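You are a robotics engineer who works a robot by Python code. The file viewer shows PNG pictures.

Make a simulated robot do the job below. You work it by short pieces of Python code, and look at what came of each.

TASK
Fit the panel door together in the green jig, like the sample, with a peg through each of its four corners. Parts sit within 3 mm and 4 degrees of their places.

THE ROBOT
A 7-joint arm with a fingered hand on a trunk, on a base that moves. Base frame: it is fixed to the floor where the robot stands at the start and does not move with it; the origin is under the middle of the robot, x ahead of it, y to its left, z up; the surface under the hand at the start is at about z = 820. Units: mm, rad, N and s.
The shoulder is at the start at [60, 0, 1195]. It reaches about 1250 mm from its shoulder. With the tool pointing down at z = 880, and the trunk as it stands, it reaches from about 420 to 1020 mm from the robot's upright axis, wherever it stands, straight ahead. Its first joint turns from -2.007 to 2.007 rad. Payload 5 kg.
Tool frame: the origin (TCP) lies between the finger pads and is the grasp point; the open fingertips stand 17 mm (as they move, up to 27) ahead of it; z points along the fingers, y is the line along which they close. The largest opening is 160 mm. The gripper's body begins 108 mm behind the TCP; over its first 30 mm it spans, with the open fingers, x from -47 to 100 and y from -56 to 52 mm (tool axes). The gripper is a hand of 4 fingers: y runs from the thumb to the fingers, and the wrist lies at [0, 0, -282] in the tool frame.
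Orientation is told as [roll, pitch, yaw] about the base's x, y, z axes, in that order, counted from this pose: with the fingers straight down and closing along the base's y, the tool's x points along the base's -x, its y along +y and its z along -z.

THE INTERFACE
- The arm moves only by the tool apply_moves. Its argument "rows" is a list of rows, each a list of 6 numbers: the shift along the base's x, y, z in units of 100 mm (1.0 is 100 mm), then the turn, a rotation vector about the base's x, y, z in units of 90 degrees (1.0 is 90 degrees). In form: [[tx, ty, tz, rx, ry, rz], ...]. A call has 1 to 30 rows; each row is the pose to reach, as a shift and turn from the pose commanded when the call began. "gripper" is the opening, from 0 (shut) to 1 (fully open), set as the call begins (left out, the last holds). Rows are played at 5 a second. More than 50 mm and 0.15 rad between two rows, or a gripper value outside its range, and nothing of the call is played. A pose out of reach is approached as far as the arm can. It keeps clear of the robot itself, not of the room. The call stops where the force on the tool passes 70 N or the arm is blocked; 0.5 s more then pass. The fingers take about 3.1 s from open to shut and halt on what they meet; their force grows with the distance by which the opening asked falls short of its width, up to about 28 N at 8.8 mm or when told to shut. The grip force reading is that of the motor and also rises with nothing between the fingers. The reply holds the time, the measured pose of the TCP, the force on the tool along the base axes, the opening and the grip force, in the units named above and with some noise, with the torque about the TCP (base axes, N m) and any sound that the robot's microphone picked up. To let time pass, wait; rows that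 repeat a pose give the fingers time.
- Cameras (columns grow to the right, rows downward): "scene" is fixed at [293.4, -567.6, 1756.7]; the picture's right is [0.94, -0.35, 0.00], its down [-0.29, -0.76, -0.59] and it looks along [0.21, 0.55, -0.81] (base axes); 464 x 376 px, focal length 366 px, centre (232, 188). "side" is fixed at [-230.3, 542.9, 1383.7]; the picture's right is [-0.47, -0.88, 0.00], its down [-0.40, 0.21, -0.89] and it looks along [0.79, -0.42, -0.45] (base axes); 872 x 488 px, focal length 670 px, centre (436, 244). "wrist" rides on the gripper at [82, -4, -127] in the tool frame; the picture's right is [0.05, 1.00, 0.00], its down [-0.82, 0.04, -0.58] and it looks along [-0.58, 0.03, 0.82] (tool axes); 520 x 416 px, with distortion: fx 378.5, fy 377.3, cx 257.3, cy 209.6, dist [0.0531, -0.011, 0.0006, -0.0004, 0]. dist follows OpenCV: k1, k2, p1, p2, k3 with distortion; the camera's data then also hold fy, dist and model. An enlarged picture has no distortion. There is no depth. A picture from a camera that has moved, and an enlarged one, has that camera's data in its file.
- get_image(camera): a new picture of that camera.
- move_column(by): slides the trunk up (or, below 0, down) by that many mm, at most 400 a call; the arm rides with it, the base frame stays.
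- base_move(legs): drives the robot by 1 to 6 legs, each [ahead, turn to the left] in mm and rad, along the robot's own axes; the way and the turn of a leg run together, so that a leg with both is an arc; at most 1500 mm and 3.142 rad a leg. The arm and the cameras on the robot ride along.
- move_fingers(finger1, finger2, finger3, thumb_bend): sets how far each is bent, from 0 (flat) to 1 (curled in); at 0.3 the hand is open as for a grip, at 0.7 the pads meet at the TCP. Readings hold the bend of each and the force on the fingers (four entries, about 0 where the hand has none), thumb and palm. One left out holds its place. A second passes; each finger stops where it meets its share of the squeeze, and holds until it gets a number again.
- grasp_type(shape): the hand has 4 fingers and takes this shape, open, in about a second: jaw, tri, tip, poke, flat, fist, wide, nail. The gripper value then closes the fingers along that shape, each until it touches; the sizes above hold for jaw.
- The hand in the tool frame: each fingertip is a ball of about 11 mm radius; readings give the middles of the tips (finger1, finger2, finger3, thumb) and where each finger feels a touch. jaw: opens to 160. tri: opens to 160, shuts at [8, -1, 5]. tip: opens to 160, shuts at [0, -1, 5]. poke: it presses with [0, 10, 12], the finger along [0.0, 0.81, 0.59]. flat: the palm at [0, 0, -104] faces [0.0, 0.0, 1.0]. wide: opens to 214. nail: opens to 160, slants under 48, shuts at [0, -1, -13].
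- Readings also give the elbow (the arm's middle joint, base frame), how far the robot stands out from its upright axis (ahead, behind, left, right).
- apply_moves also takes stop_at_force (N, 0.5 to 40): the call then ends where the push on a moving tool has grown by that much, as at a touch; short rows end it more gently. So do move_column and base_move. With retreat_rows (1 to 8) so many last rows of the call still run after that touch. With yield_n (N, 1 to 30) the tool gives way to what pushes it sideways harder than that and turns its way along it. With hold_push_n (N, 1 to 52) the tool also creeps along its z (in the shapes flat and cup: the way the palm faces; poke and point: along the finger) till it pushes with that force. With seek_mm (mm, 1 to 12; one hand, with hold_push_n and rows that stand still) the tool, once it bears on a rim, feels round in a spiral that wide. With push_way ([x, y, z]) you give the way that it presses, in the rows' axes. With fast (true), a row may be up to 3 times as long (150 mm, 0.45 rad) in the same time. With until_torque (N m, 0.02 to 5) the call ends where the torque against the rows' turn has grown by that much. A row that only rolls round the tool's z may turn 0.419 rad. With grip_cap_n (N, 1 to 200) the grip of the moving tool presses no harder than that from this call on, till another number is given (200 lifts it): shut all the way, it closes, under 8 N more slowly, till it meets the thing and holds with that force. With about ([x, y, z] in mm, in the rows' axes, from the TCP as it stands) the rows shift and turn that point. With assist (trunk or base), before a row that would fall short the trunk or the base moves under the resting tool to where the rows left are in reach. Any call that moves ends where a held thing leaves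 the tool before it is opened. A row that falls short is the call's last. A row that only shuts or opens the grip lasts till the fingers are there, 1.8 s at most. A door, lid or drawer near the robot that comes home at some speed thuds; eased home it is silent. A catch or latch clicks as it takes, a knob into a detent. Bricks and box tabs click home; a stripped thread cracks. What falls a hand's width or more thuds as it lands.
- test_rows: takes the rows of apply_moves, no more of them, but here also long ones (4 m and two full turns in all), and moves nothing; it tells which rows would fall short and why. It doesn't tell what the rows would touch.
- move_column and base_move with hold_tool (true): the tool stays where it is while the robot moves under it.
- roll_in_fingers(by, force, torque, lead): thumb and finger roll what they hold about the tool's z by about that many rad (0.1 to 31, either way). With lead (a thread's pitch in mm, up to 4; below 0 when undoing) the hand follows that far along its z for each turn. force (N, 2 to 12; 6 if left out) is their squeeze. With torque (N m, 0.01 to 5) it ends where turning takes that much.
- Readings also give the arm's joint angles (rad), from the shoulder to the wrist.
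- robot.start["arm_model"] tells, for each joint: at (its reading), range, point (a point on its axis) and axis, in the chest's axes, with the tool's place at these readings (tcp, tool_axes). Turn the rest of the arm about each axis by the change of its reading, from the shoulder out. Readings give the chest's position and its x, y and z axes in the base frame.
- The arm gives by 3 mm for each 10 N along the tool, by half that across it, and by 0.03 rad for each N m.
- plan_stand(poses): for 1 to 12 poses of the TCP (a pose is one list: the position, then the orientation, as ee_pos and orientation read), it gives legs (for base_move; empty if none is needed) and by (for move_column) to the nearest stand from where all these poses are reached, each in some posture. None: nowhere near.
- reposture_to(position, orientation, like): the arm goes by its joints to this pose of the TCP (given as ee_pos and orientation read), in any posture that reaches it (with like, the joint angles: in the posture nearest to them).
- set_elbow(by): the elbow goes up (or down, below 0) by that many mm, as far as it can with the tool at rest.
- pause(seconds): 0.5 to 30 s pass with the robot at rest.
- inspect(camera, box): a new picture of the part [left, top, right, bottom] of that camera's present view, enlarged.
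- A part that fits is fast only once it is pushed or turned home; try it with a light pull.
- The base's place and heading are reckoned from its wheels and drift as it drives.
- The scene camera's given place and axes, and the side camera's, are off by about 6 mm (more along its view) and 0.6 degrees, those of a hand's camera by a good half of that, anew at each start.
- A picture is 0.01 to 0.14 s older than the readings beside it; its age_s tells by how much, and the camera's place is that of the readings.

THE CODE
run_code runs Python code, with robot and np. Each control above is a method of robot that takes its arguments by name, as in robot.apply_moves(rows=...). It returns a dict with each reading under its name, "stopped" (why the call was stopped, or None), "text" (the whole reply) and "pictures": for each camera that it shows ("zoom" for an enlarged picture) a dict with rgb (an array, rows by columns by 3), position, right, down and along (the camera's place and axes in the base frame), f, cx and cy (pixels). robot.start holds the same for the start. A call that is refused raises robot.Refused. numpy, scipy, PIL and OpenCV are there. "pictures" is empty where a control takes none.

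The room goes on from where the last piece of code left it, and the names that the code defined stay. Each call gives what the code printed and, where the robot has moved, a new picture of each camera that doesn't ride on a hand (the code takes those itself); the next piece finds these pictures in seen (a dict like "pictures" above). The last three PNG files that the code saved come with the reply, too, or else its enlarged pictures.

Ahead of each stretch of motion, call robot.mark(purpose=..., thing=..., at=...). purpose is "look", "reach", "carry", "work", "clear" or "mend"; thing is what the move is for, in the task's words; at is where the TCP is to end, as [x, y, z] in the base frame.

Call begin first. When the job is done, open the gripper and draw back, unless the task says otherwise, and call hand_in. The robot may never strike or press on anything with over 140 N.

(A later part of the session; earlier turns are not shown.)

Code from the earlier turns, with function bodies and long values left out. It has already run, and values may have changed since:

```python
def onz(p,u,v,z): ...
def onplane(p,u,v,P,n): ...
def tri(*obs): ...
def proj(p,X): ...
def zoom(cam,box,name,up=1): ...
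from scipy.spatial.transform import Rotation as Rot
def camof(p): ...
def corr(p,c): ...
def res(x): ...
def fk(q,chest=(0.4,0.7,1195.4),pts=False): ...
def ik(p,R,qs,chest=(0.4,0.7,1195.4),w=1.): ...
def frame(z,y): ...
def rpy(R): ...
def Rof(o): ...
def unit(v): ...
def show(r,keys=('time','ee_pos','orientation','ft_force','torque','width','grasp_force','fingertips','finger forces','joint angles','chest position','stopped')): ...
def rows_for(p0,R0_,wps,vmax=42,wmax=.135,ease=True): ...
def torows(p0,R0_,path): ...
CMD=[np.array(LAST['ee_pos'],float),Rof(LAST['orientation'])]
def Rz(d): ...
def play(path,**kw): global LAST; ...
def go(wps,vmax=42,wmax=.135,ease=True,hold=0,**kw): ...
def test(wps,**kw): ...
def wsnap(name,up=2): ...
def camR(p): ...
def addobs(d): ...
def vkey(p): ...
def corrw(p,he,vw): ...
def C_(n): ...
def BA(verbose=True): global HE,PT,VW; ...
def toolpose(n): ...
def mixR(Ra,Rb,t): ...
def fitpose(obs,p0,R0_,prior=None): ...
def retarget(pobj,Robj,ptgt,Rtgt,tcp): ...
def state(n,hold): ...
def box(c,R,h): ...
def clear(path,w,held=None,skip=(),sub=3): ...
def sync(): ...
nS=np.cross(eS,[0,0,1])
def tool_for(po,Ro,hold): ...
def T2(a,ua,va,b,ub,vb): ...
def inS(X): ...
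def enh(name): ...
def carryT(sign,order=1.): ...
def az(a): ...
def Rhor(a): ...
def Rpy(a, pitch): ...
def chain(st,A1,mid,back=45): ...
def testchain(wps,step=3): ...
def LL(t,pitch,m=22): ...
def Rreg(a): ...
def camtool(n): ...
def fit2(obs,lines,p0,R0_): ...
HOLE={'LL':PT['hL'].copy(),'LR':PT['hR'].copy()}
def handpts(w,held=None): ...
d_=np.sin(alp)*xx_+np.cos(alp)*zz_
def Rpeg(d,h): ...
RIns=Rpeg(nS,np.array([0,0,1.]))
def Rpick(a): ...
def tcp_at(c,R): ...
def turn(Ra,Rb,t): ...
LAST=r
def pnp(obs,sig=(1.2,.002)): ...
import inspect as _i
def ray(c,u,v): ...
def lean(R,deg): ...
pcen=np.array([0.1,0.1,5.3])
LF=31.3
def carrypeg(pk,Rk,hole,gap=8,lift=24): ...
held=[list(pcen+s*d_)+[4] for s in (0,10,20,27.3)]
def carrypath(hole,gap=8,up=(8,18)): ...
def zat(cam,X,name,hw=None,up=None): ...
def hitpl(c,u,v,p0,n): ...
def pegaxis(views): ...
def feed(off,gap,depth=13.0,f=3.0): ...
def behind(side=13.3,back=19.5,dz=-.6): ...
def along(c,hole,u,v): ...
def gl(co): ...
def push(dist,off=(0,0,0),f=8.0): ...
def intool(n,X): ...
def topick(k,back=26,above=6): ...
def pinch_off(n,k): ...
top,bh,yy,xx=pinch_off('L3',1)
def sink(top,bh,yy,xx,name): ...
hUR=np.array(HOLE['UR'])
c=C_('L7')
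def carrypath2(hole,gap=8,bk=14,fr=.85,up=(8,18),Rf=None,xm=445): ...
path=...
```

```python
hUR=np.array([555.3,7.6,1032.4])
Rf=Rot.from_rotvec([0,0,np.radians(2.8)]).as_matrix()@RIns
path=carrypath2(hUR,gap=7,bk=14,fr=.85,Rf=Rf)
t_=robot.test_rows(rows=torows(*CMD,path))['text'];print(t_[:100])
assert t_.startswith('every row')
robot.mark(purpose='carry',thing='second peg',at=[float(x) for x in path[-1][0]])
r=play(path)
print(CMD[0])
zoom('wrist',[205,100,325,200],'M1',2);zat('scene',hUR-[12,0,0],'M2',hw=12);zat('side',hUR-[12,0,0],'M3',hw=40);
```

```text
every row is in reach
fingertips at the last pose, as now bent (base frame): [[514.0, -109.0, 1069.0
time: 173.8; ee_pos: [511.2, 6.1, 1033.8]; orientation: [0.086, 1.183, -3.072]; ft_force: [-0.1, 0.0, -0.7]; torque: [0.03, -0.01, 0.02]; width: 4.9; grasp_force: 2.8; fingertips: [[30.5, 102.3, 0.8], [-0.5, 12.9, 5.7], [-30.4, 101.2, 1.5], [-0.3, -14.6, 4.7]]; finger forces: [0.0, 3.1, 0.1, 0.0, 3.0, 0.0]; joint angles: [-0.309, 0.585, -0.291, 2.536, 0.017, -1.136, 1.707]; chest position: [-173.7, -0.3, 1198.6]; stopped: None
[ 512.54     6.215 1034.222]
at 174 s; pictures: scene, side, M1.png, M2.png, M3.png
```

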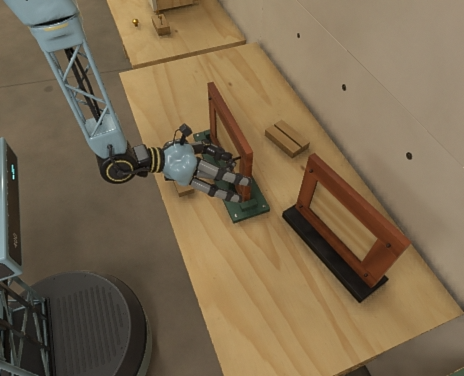

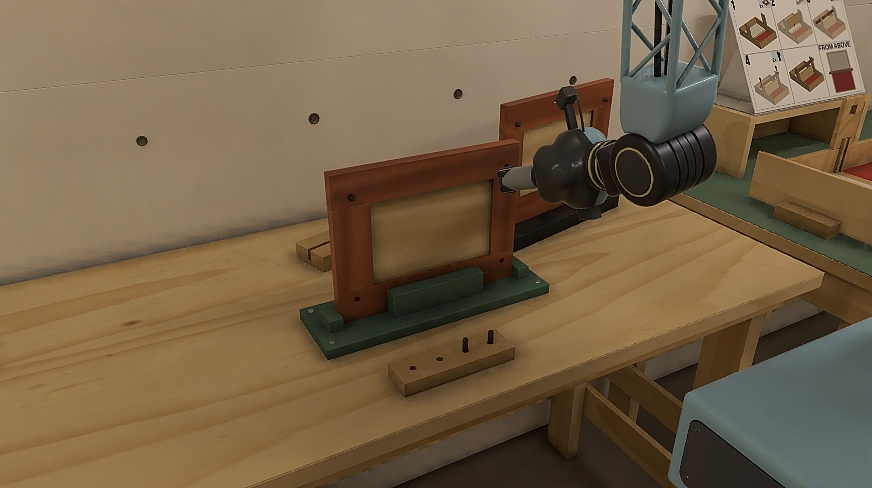

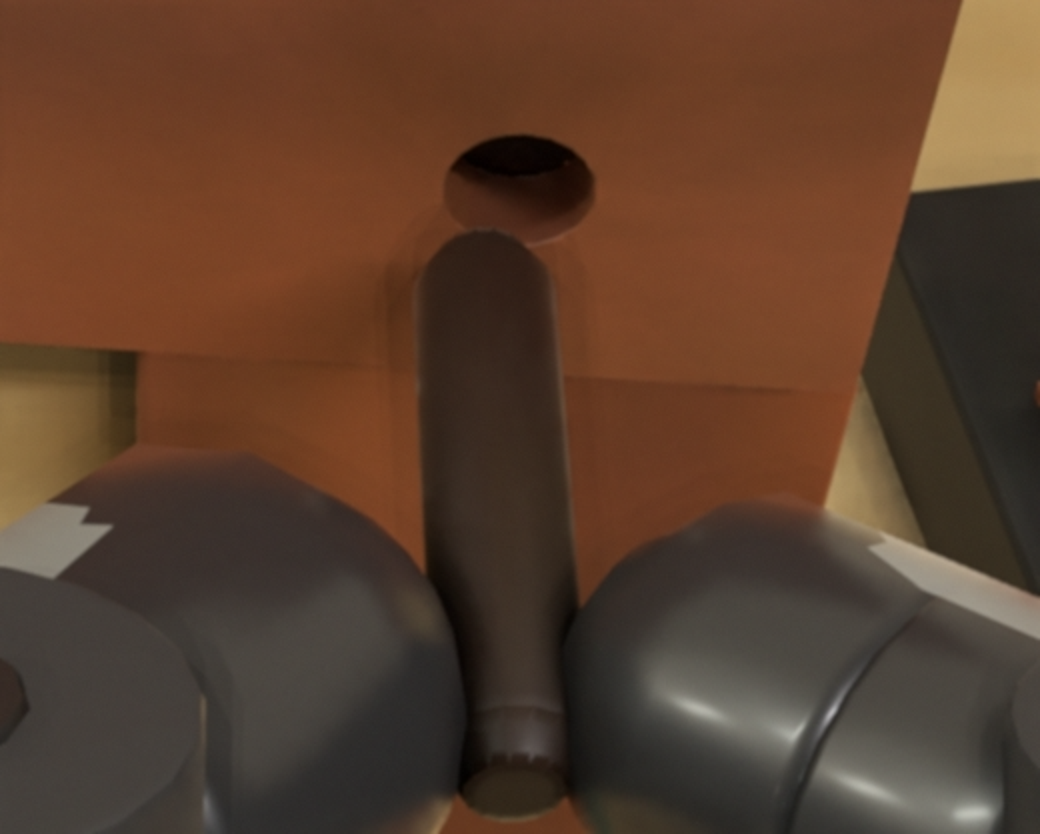

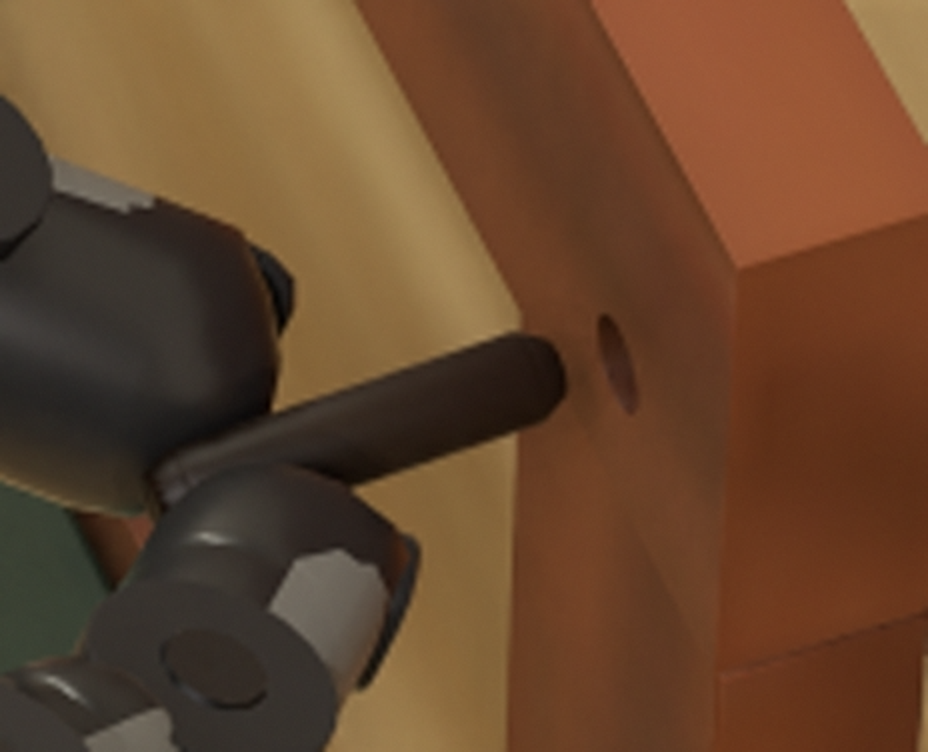

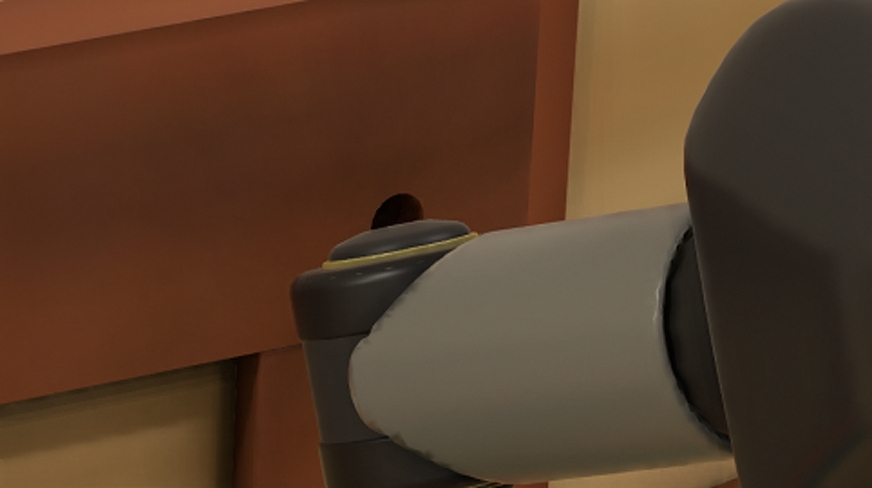

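```python
hh,e1=T2('M1',520,189,'M2',617,364);print('hole',hh,e1)
tt,e1=T2('M1',485,260,'M2',554,369);print('tip',tt,e1)
pa_,da_=pegaxis([('M1',[(417,290),(426,560)],[(553,285),(577,590)]),('M2',[(280,408),(510,332)],[(362,483),(530,424)])])
print(pa_,da_,np.degrees(np.arctan2(da_[1],da_[0])),np.degrees(np.arcsin(da_[2])))
print(pa_+da_*(tt[0]-540),hh-tt)
```

```text
hole [ 554.2    5.8 1034. ] [0.6, 0.6]
tip [ 549.4    7.7 1033.3] [0.7, 0.7]
[ 540.       7.233 1034.255] [0.999 0.048 0.012] 2.76475746556089 0.7024841588707665
[ 549.388    7.687 1034.37 ] [ 4.8 -1.9  0.7]
at 174 s; pictures: none, as the robot has not moved
```

```python
def feed2(off,gap,rot=(0,0,0),depth=13.3):
    pA,RA=CMD[0].copy(),CMD[1];off=np.array(off,float);tip=pA+RA@(pcen+LF*d_)
    def pose(w,s):
        dR=Rot.from_rotvec(np.radians(rot)*w).as_matrix();return (tip+w*off+s*nS+dR@(pA-tip),dR@RA)
    path=[pose(.7,gap*.2),pose(1,gap*.5),pose(1,gap*.85)]
    n=int(np.ceil((gap*.15+depth)/3));path+=[pose(1,gap*.85+(gap*.15+depth)*(i+1)/n) for i in range(n)]
    return path
path=feed2([0,-1.95,0],4.8,(0,0,-2))
robot.mark(purpose='work',thing='second peg',at=[float(x) for x in path[-1][0]])
r=play(path,stop_at_force=3.0);print(CMD[0])
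zoom('wrist',[205,100,325,200],'M4',2);zat('scene',hUR-[12,0,0],'M5',hw=12);
```

```text
time: 175.8; ee_pos: [530.5, 5.3, 1034.9]; orientation: [0.086, 1.183, -3.111]; ft_force: [-0.8, 0.0, -0.5]; torque: [-0.05, -0.02, -0.01]; width: 3.7; grasp_force: 3.4; fingertips: [[30.2, 110.2, -4.4], [-0.1, 11.6, 7.4], [-29.7, 110.7, -3.5], [-0.3, -14.6, 4.7]]; finger forces: [0.0, 2.9, 0.1, 0.1, 2.9, 0.0]; joint angles: [-0.321, 0.592, -0.283, 2.494, 0.08, -1.094, 1.698]; chest position: [-173.7, -0.4, 1198.6]; stopped: None
[ 530.601    5.76  1034.222]
at 176 s; pictures: scene, side, M4.png, M5.png
```

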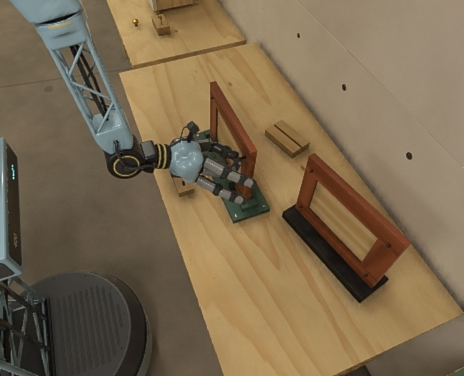

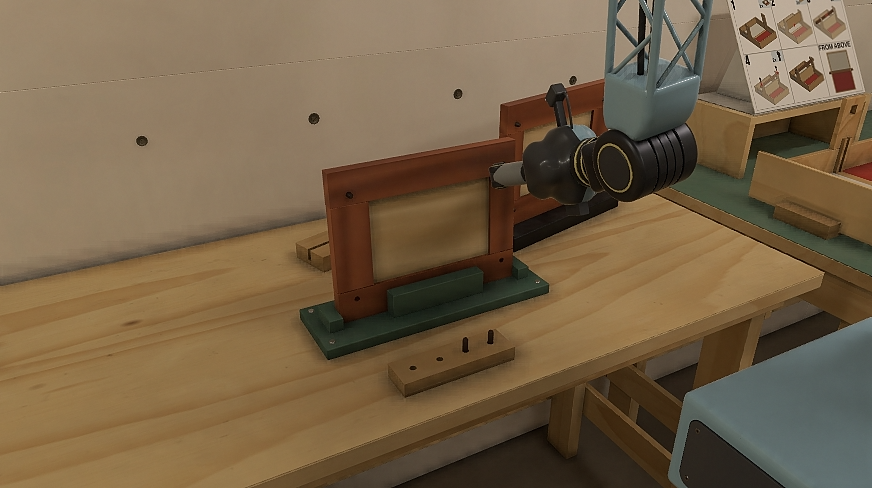

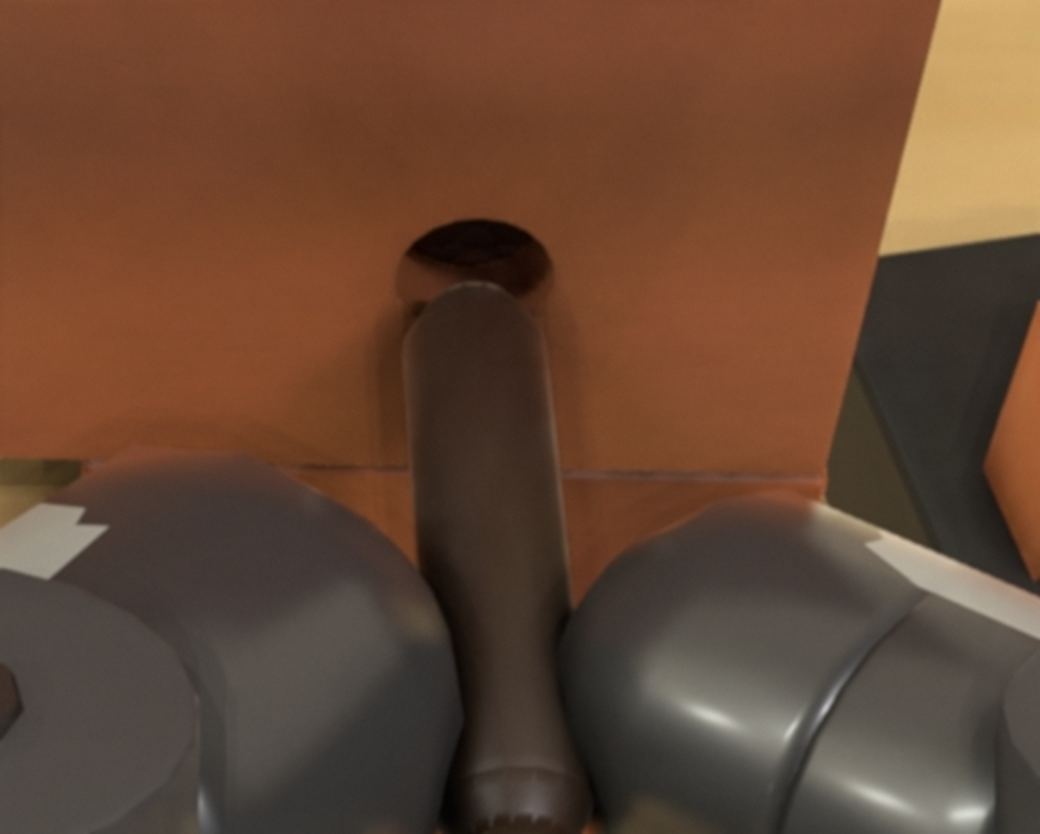

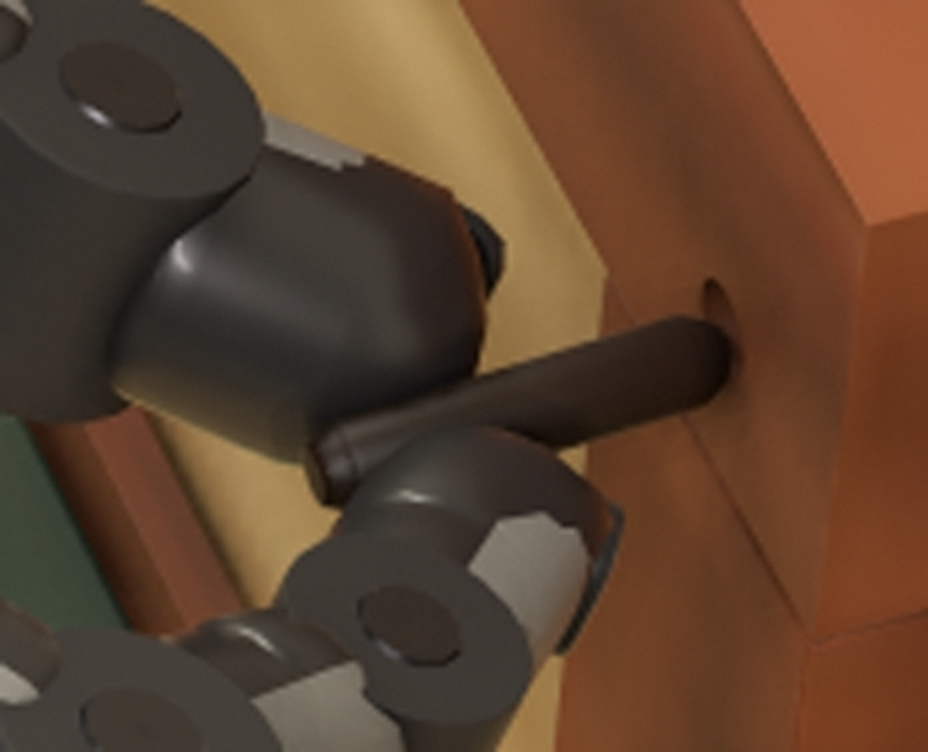

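```python
pA,RA=CMD[0].copy(),CMD[1]
path=[(pA+np.array(o),RA) for o in ([-1,0,.7],[-2,0,1.5],[-2.5,0,2.3],[-2.5,0,3.0])]
robot.mark(purpose='mend',thing='second peg',at=[float(x) for x in path[-1][0]])
r=play(path);print(CMD[0])
zoom('wrist',[205,105,325,205],'M6',2);zat('scene',hUR-[12,0,0],'M7',hw=12);
```

```text
time: 176.9; ee_pos: [527.5, 5.2, 1036.3]; orientation: [0.086, 1.183, -3.111]; ft_force: [-0.5, -0.2, 0.5]; torque: [-0.01, 0.01, -0.02]; width: 3.7; grasp_force: 3.3; fingertips: [[30.2, 110.2, -4.4], [-0.1, 11.6, 7.4], [-29.7, 110.7, -3.5], [-0.3, -14.6, 4.7]]; finger forces: [0.0, 2.9, 0.0, 0.0, 2.8, 0.0]; joint angles: [-0.321, 0.585, -0.283, 2.501, 0.08, -1.093, 1.696]; chest position: [-173.7, -0.4, 1198.6]; stopped: None
[ 528.101    5.76  1037.222]
at 177 s; pictures: scene, side, M6.png, M7.png
```

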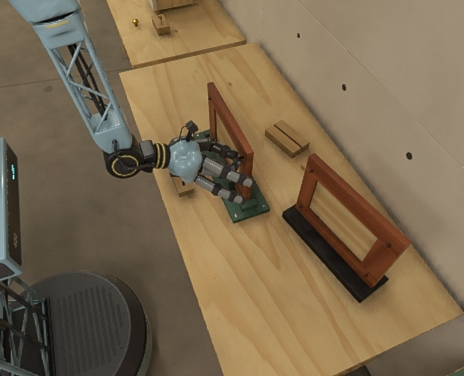

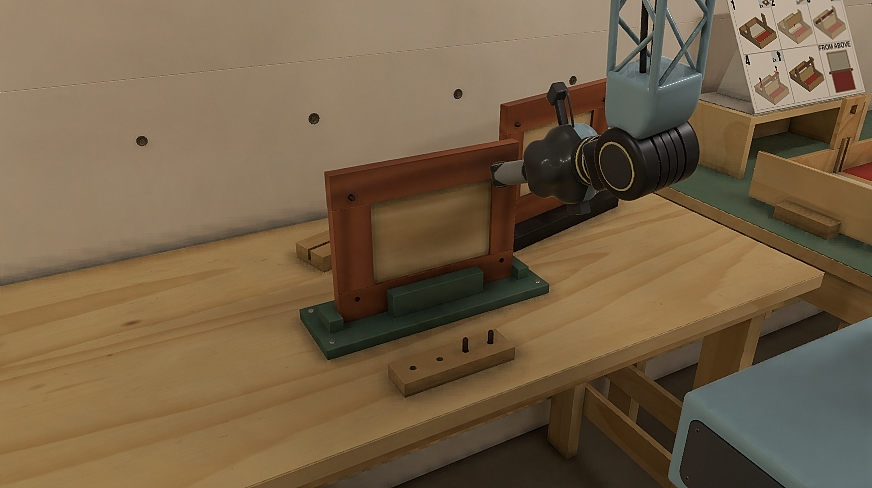

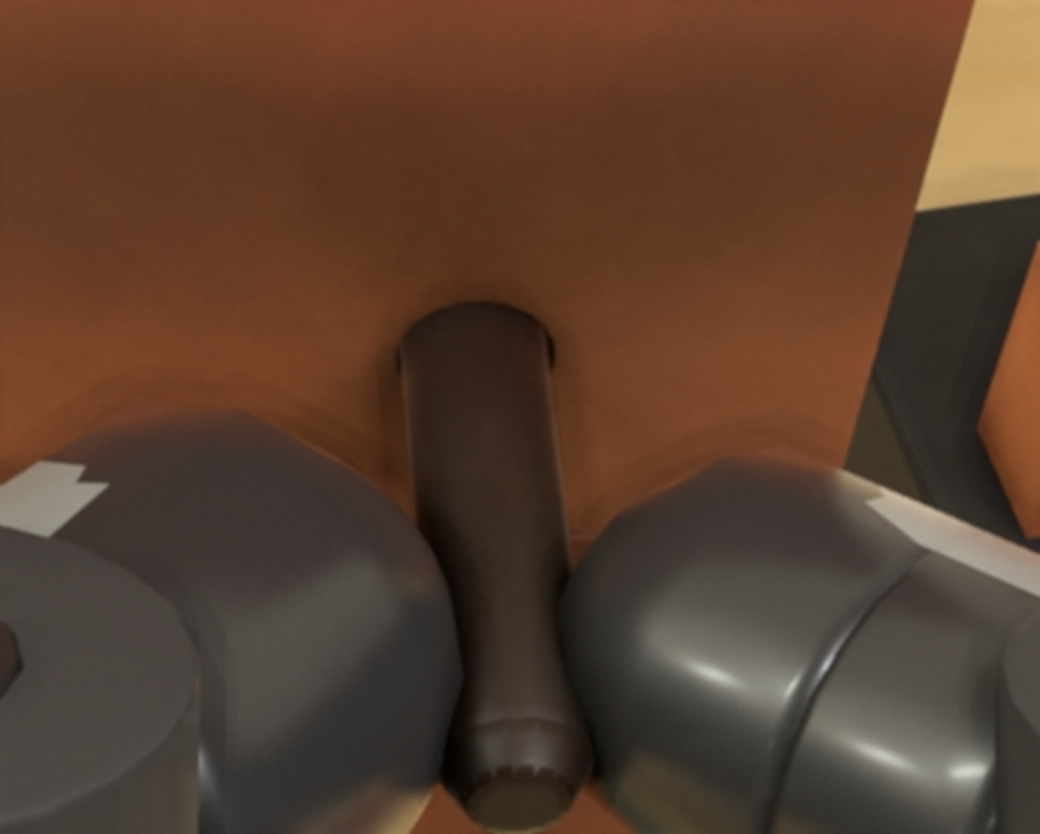

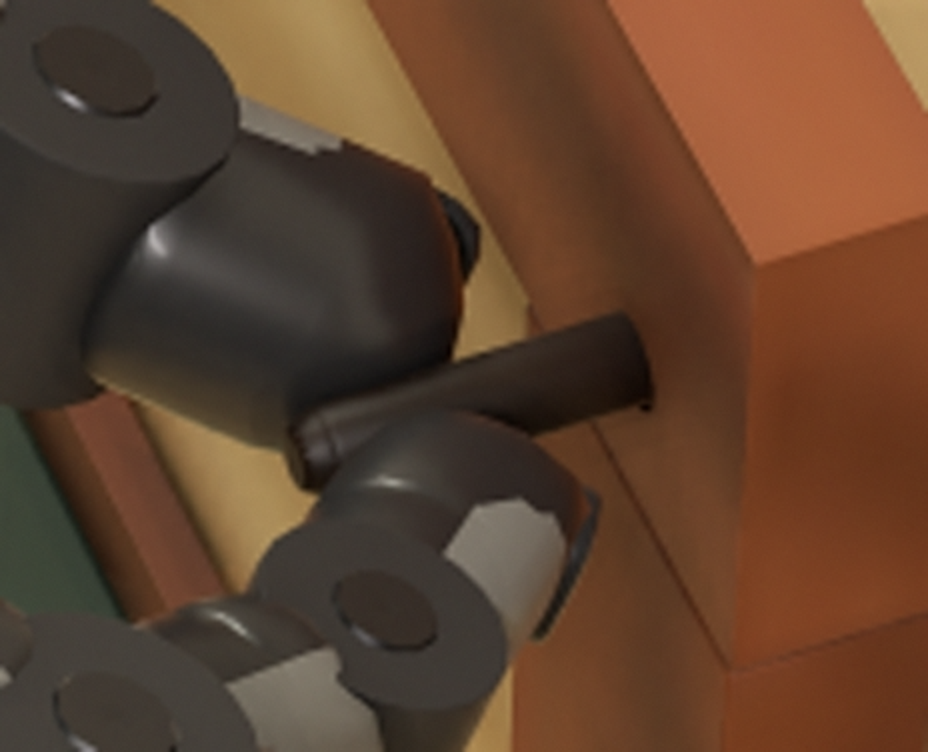

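```python
hh,e1=T2('M6',476,356,'M7',634,361);print('hole',hh,e1)
bb,e1=T2('M6',519,802,'M7',297,457);print('back',bb,e1,np.linalg.norm(hh-bb))
pa_,da_=pegaxis([('M6',[(402,365),(415,505)],[(549,360),(570,560)]),('M7',[(455,360),(615,314)],[(540,434),(650,399)])])
print(pa_,da_,np.degrees(np.arctan2(da_[1],da_[0])),np.degrees(np.arcsin(da_[2])))
print(CMD[0]+CMD[1]@pcen)
```

```text
hole [ 556.2    6.9 1032.6] [0.4, 0.4]
back [ 526.2    5.9 1034.2] [0.5, 0.5] 30.05927477501745
[ 540.       6.377 1034.105] [ 0.999  0.039 -0.03 ] 2.2434249902291588 -1.7093631690916022
[ 533.042    5.376 1035.338]
at 177 s; pictures: none, as the robot has not moved
```

```python
pA,RA=CMD[0].copy(),CMD[1]
path=[(pA+np.array(o),RA) for o in ([1,.3,-1.0],[2.8,.6,-1.7],[4.5,.6,-1.9],[5.8,.6,-1.9])]
robot.mark(purpose='work',thing='second peg',at=[float(x) for x in path[-1][0]])
r=play(path,stop_at_force=3.0);print(CMD[0])
zoom('wrist',[205,105,325,205],'M8',2);zat('scene',hUR-[12,0,0],'M9',hw=12);
```

```text
time: 178.1; ee_pos: [534.2, 5.9, 1035.0]; orientation: [0.083, 1.184, -3.111]; ft_force: [-0.3, -0.9, 0.8]; torque: [-0.01, 0.02, -0.03]; width: 3.7; grasp_force: 3.2; fingertips: [[30.2, 110.2, -4.4], [-0.1, 11.6, 7.4], [-29.7, 110.7, -3.5], [-0.3, -14.6, 4.7]]; finger forces: [0.0, 3.0, 0.0, 0.1, 2.8, 0.1]; joint angles: [-0.319, 0.592, -0.281, 2.487, 0.082, -1.087, 1.696]; chest position: [-173.7, -0.5, 1198.6]; stopped: None
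[ 533.901    6.36  1035.322]
at 178 s; pictures: scene, side, M8.png, M9.png
```

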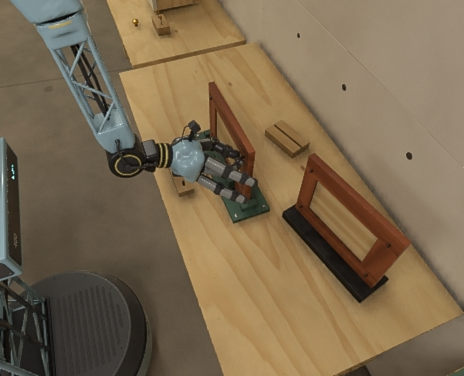

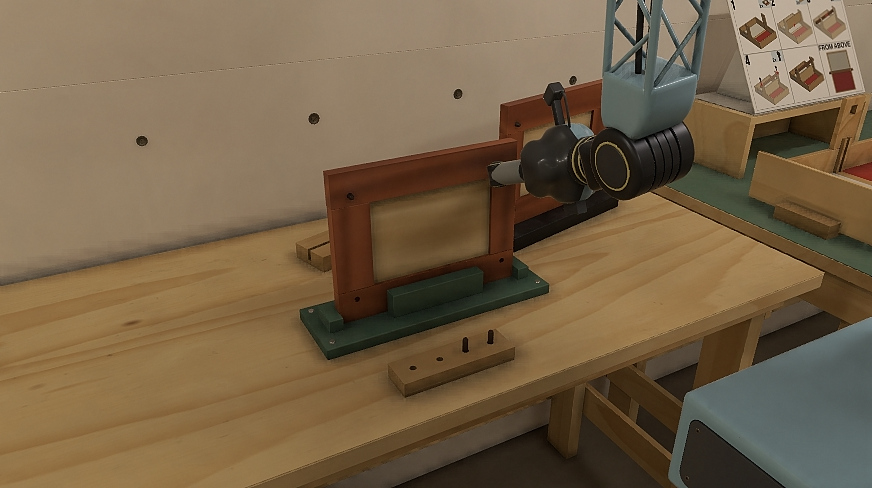

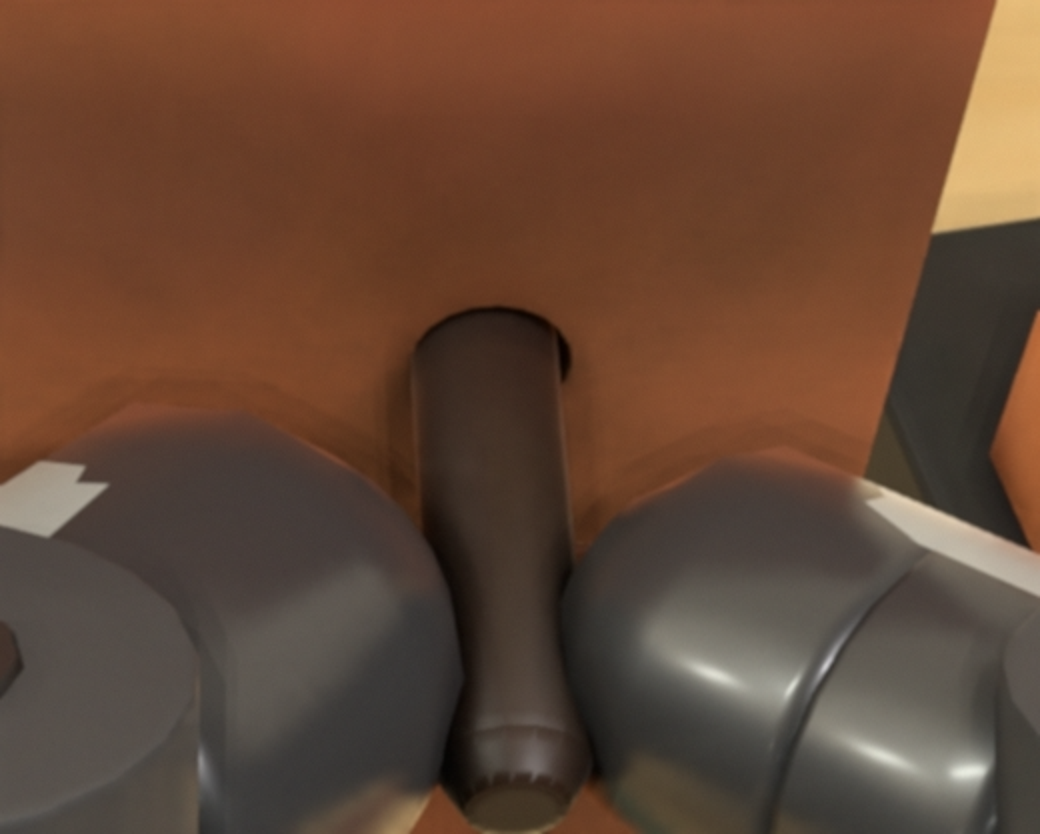

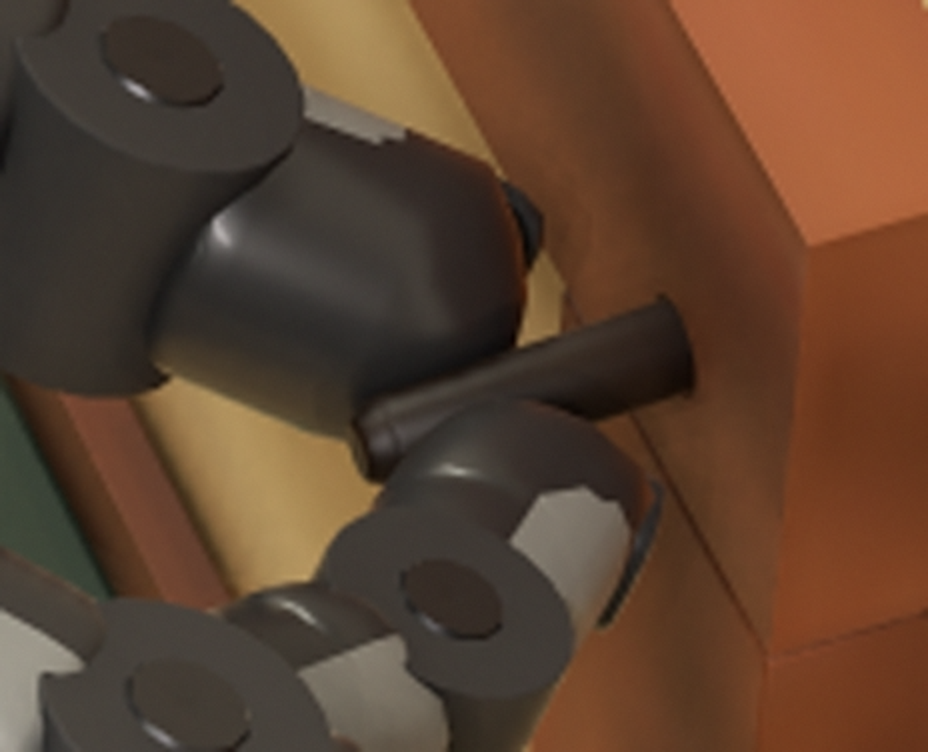

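```python
pA,RA=CMD[0].copy(),CMD[1]
path=[(pA+np.array(o),RA) for o in ([.3,-.45,.4],[.6,-.8,.7])]
robot.mark(purpose='work',thing='second peg',at=[float(x) for x in path[-1][0]])
r=play(path);print(CMD[0])
zoom('wrist',[205,105,325,205],'MA',2);zat('scene',hUR-[12,0,0],'MB',hw=12);
```

```text
time: 179.0; ee_pos: [535.6, 4.3, 1036.2]; orientation: [0.083, 1.184, -3.111]; ft_force: [-0.6, 0.3, 0.0]; torque: [-0.05, -0.02, 0.02]; width: 3.7; grasp_force: 2.9; fingertips: [[30.2, 110.2, -4.4], [-0.1, 11.6, 7.4], [-29.7, 110.7, -3.5], [-0.3, -14.6, 4.7]]; finger forces: [0.0, 3.0, 0.1, 0.1, 3.0, 0.0]; joint angles: [-0.319, 0.59, -0.281, 2.485, 0.082, -1.084, 1.696]; chest position: [-173.7, -0.5, 1198.6]; stopped: None
[ 534.501    5.56  1036.022]
at 179 s; pictures: scene, side, MA.png, MB.png
```

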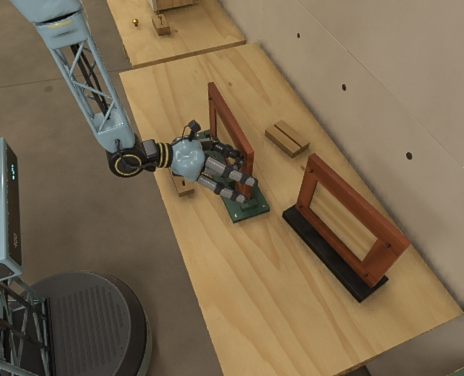

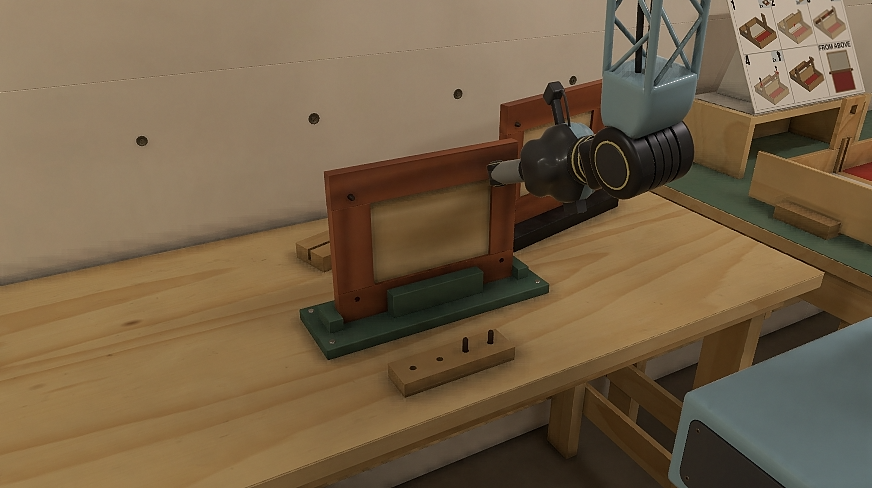

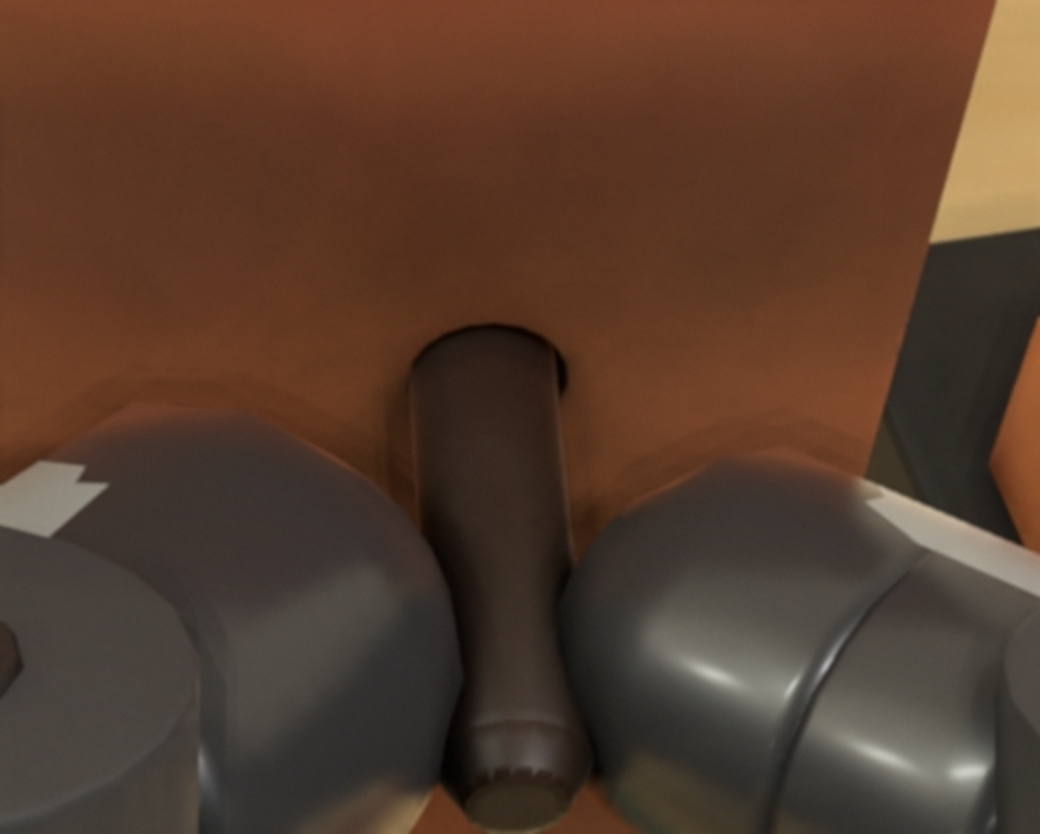

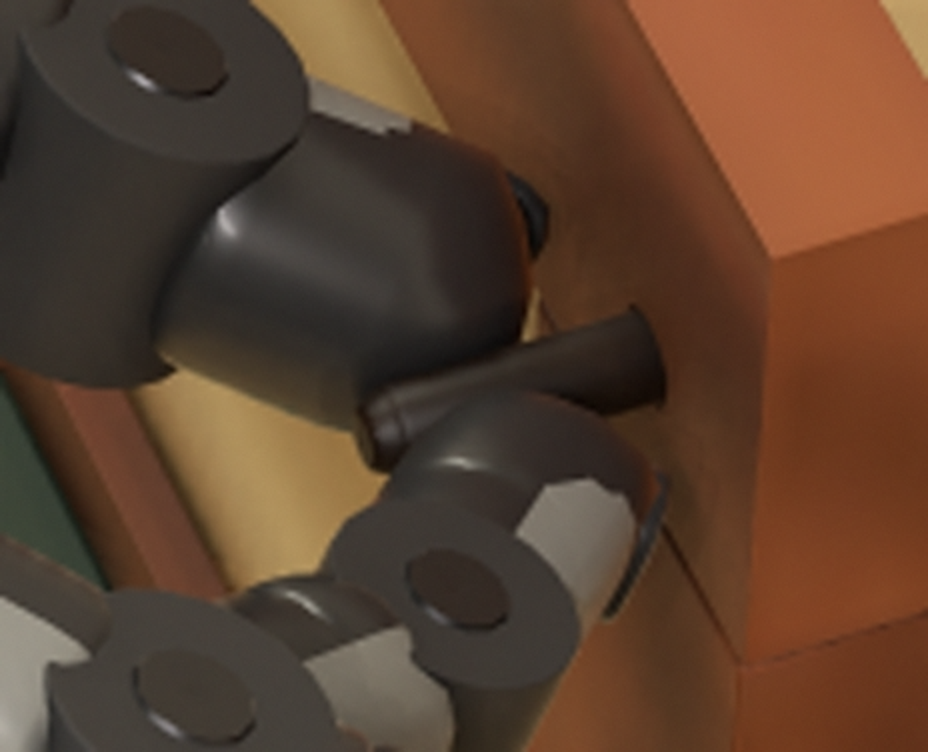

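```python
def behind(side=13.3,back=19.5,dz=-.6):
    pA,RA=CMD[0].copy(),CMD[1];sd=-np.array([-nS[1],nS[0],0])
    return [(pA,RA),(pA-back*.45*nS+[0,0,dz*.3],RA),(pA-back*.92*nS+sd*side*.15+[0,0,dz*.7],RA),(pA-back*nS+sd*side*.7+[0,0,dz],RA),(pA-back*nS+sd*side+[0,0,dz],RA)]
path=behind(side=12.6,back=25.5,dz=-2.5)
t_=robot.test_rows(rows=torows(*CMD,path))['text'];print(t_[:200])
assert t_.startswith('every row')
robot.mark(purpose='reach',thing='second peg',at=[float(x) for x in path[-1][0]])
r=play(path,gripper=.09);print(CMD[0])
zoom('wrist',[205,90,325,190],'MC',2);zat('scene',hUR-[12,0,0],'MD',hw=12);
```

```text
every row is in reach
fingertips at the last pose, as now bent (base frame): [[511.0, -117.0, 1066.0], [515.0, -20.0, 1031.0], [489.0, -119.0, 1011.0], [513.0, 7.0, 1032.0]]
time: 181.4; ee_pos: [508.4, -8.8, 1034.4]; orientation: [0.083, 1.184, -3.112]; ft_force: [0.4, 0.0, -0.6]; torque: [0.03, -0.04, -0.01]; width: 15.0; grasp_force: 0.0; fingertips: [[29.8, 120.8, -13.0], [0.1, 18.4, 6.0], [-29.7, 124.9, -14.9], [-0.4, -18.8, 4.9]]; finger forces: [0.1, 0.0, 0.0, 0.1, 0.0, 0.0]; joint angles: [-0.304, 0.585, -0.298, 2.543, 0.044, -1.138, 1.71]; chest position: [-173.8, -0.5, 1198.5]; stopped: None
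[ 509.164   -7.364 1033.522]
at 181 s; pictures: scene, side, MC.png, MD.png
```

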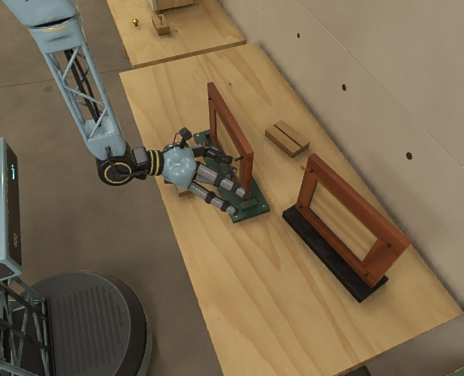

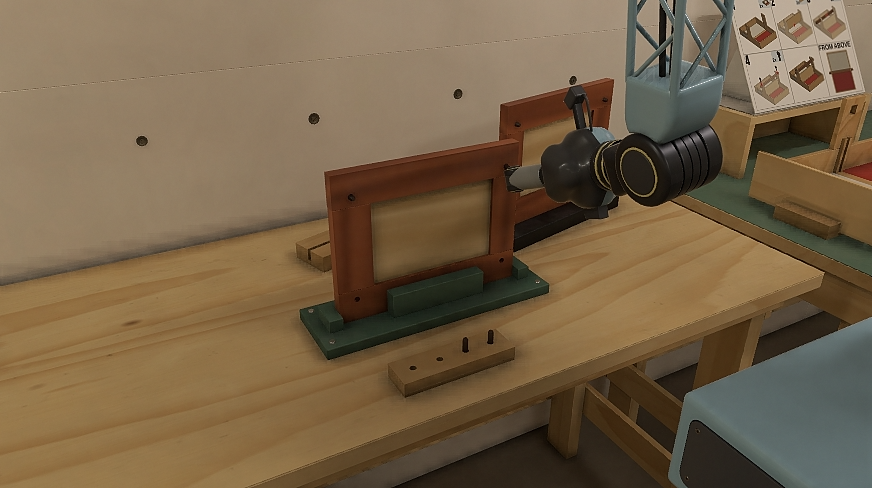

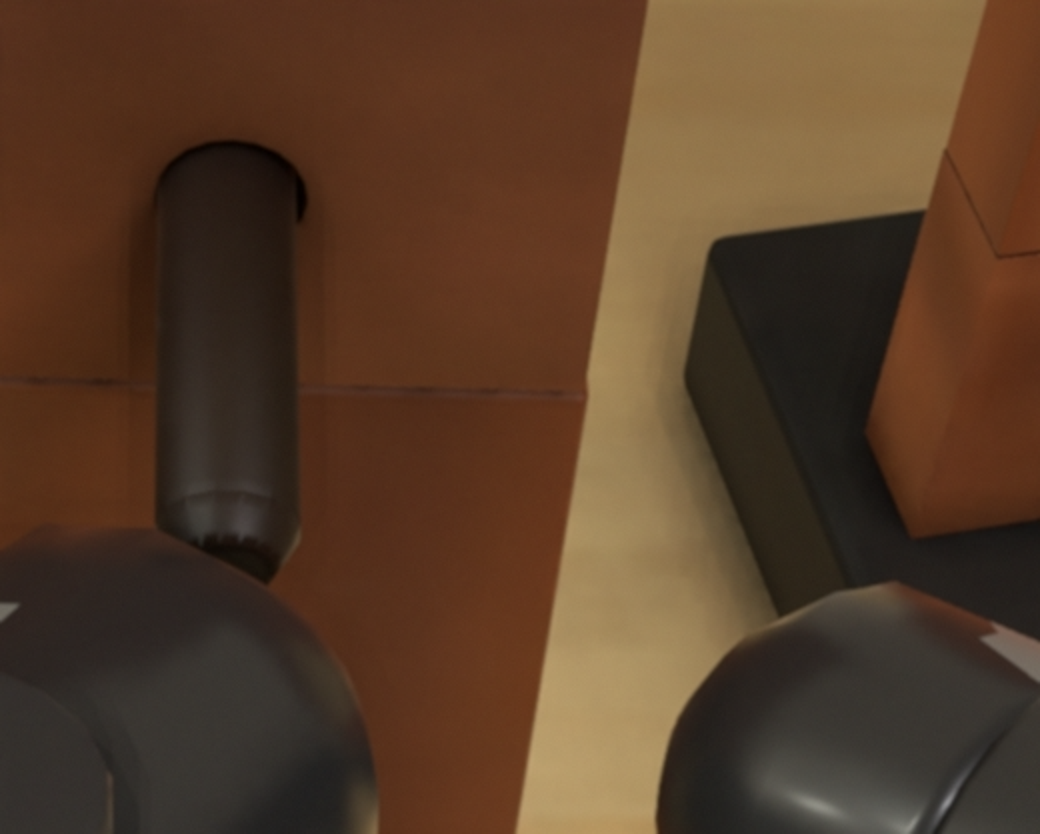

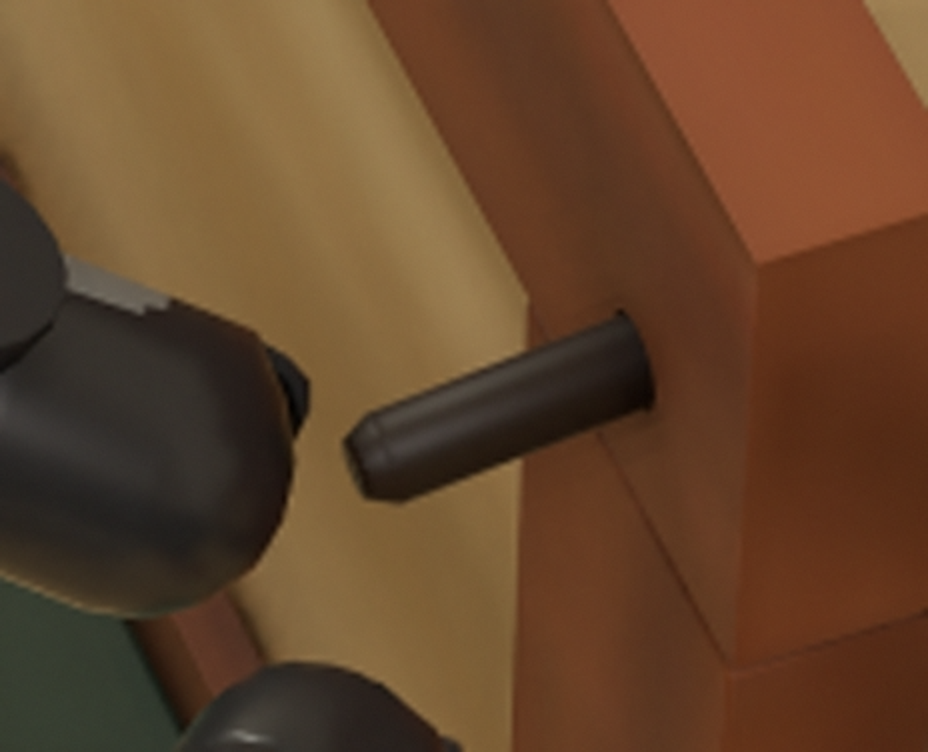

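```python
c=C_('MD');print(along(c,hUR,637,360),along(c,hUR,353,468),CMD[0]+CMD[1]@np.array(LAST['fingertips'][3]))
robot.mark(purpose='work',thing='second peg',at=[float(x) for x in CMD[0]+20.8*nS])
r=push(20.8,(0,.4,-.6),f=6)
print(r['text'].split('touch:')[1].split('\n')[0] if 'touch:' in r['text'] else 'no touch')
zoom('wrist',[205,90,325,190],'ME',2);zat('scene',hUR+[4,0,0],'MF',hw=14);
```

```text
(np.float64(-1.7), np.float64(1.1)) (np.float64(23.9), np.float64(22.8)) [ 514.418   11.14  1030.769]
time: 183.0; ee_pos: [530.9, -5.6, 1031.7]; orientation: [0.083, 1.185, -3.113]; ft_force: [0.0, 1.6, -0.5]; torque: [0.01, 0.0, 0.05]; width: 15.5; grasp_force: 0.1; fingertips: [[29.8, 125.3, -15.1], [0.1, 18.4, 6.0], [-29.7, 124.9, -14.9], [0.7, -19.5, 3.2]]; finger forces: [0.1, 0.1, 0.1, 0.1, 0.9, 0.1]; joint angles: [-0.298, 0.599, -0.291, 2.494, 0.047, -1.105, 1.709]; chest position: [-173.8, -0.4, 1198.5]; stopped: None
 [-, -, -, [6.0, -13.6, 9.1]]
at 183 s; pictures: scene, side, ME.png, MF.png
```

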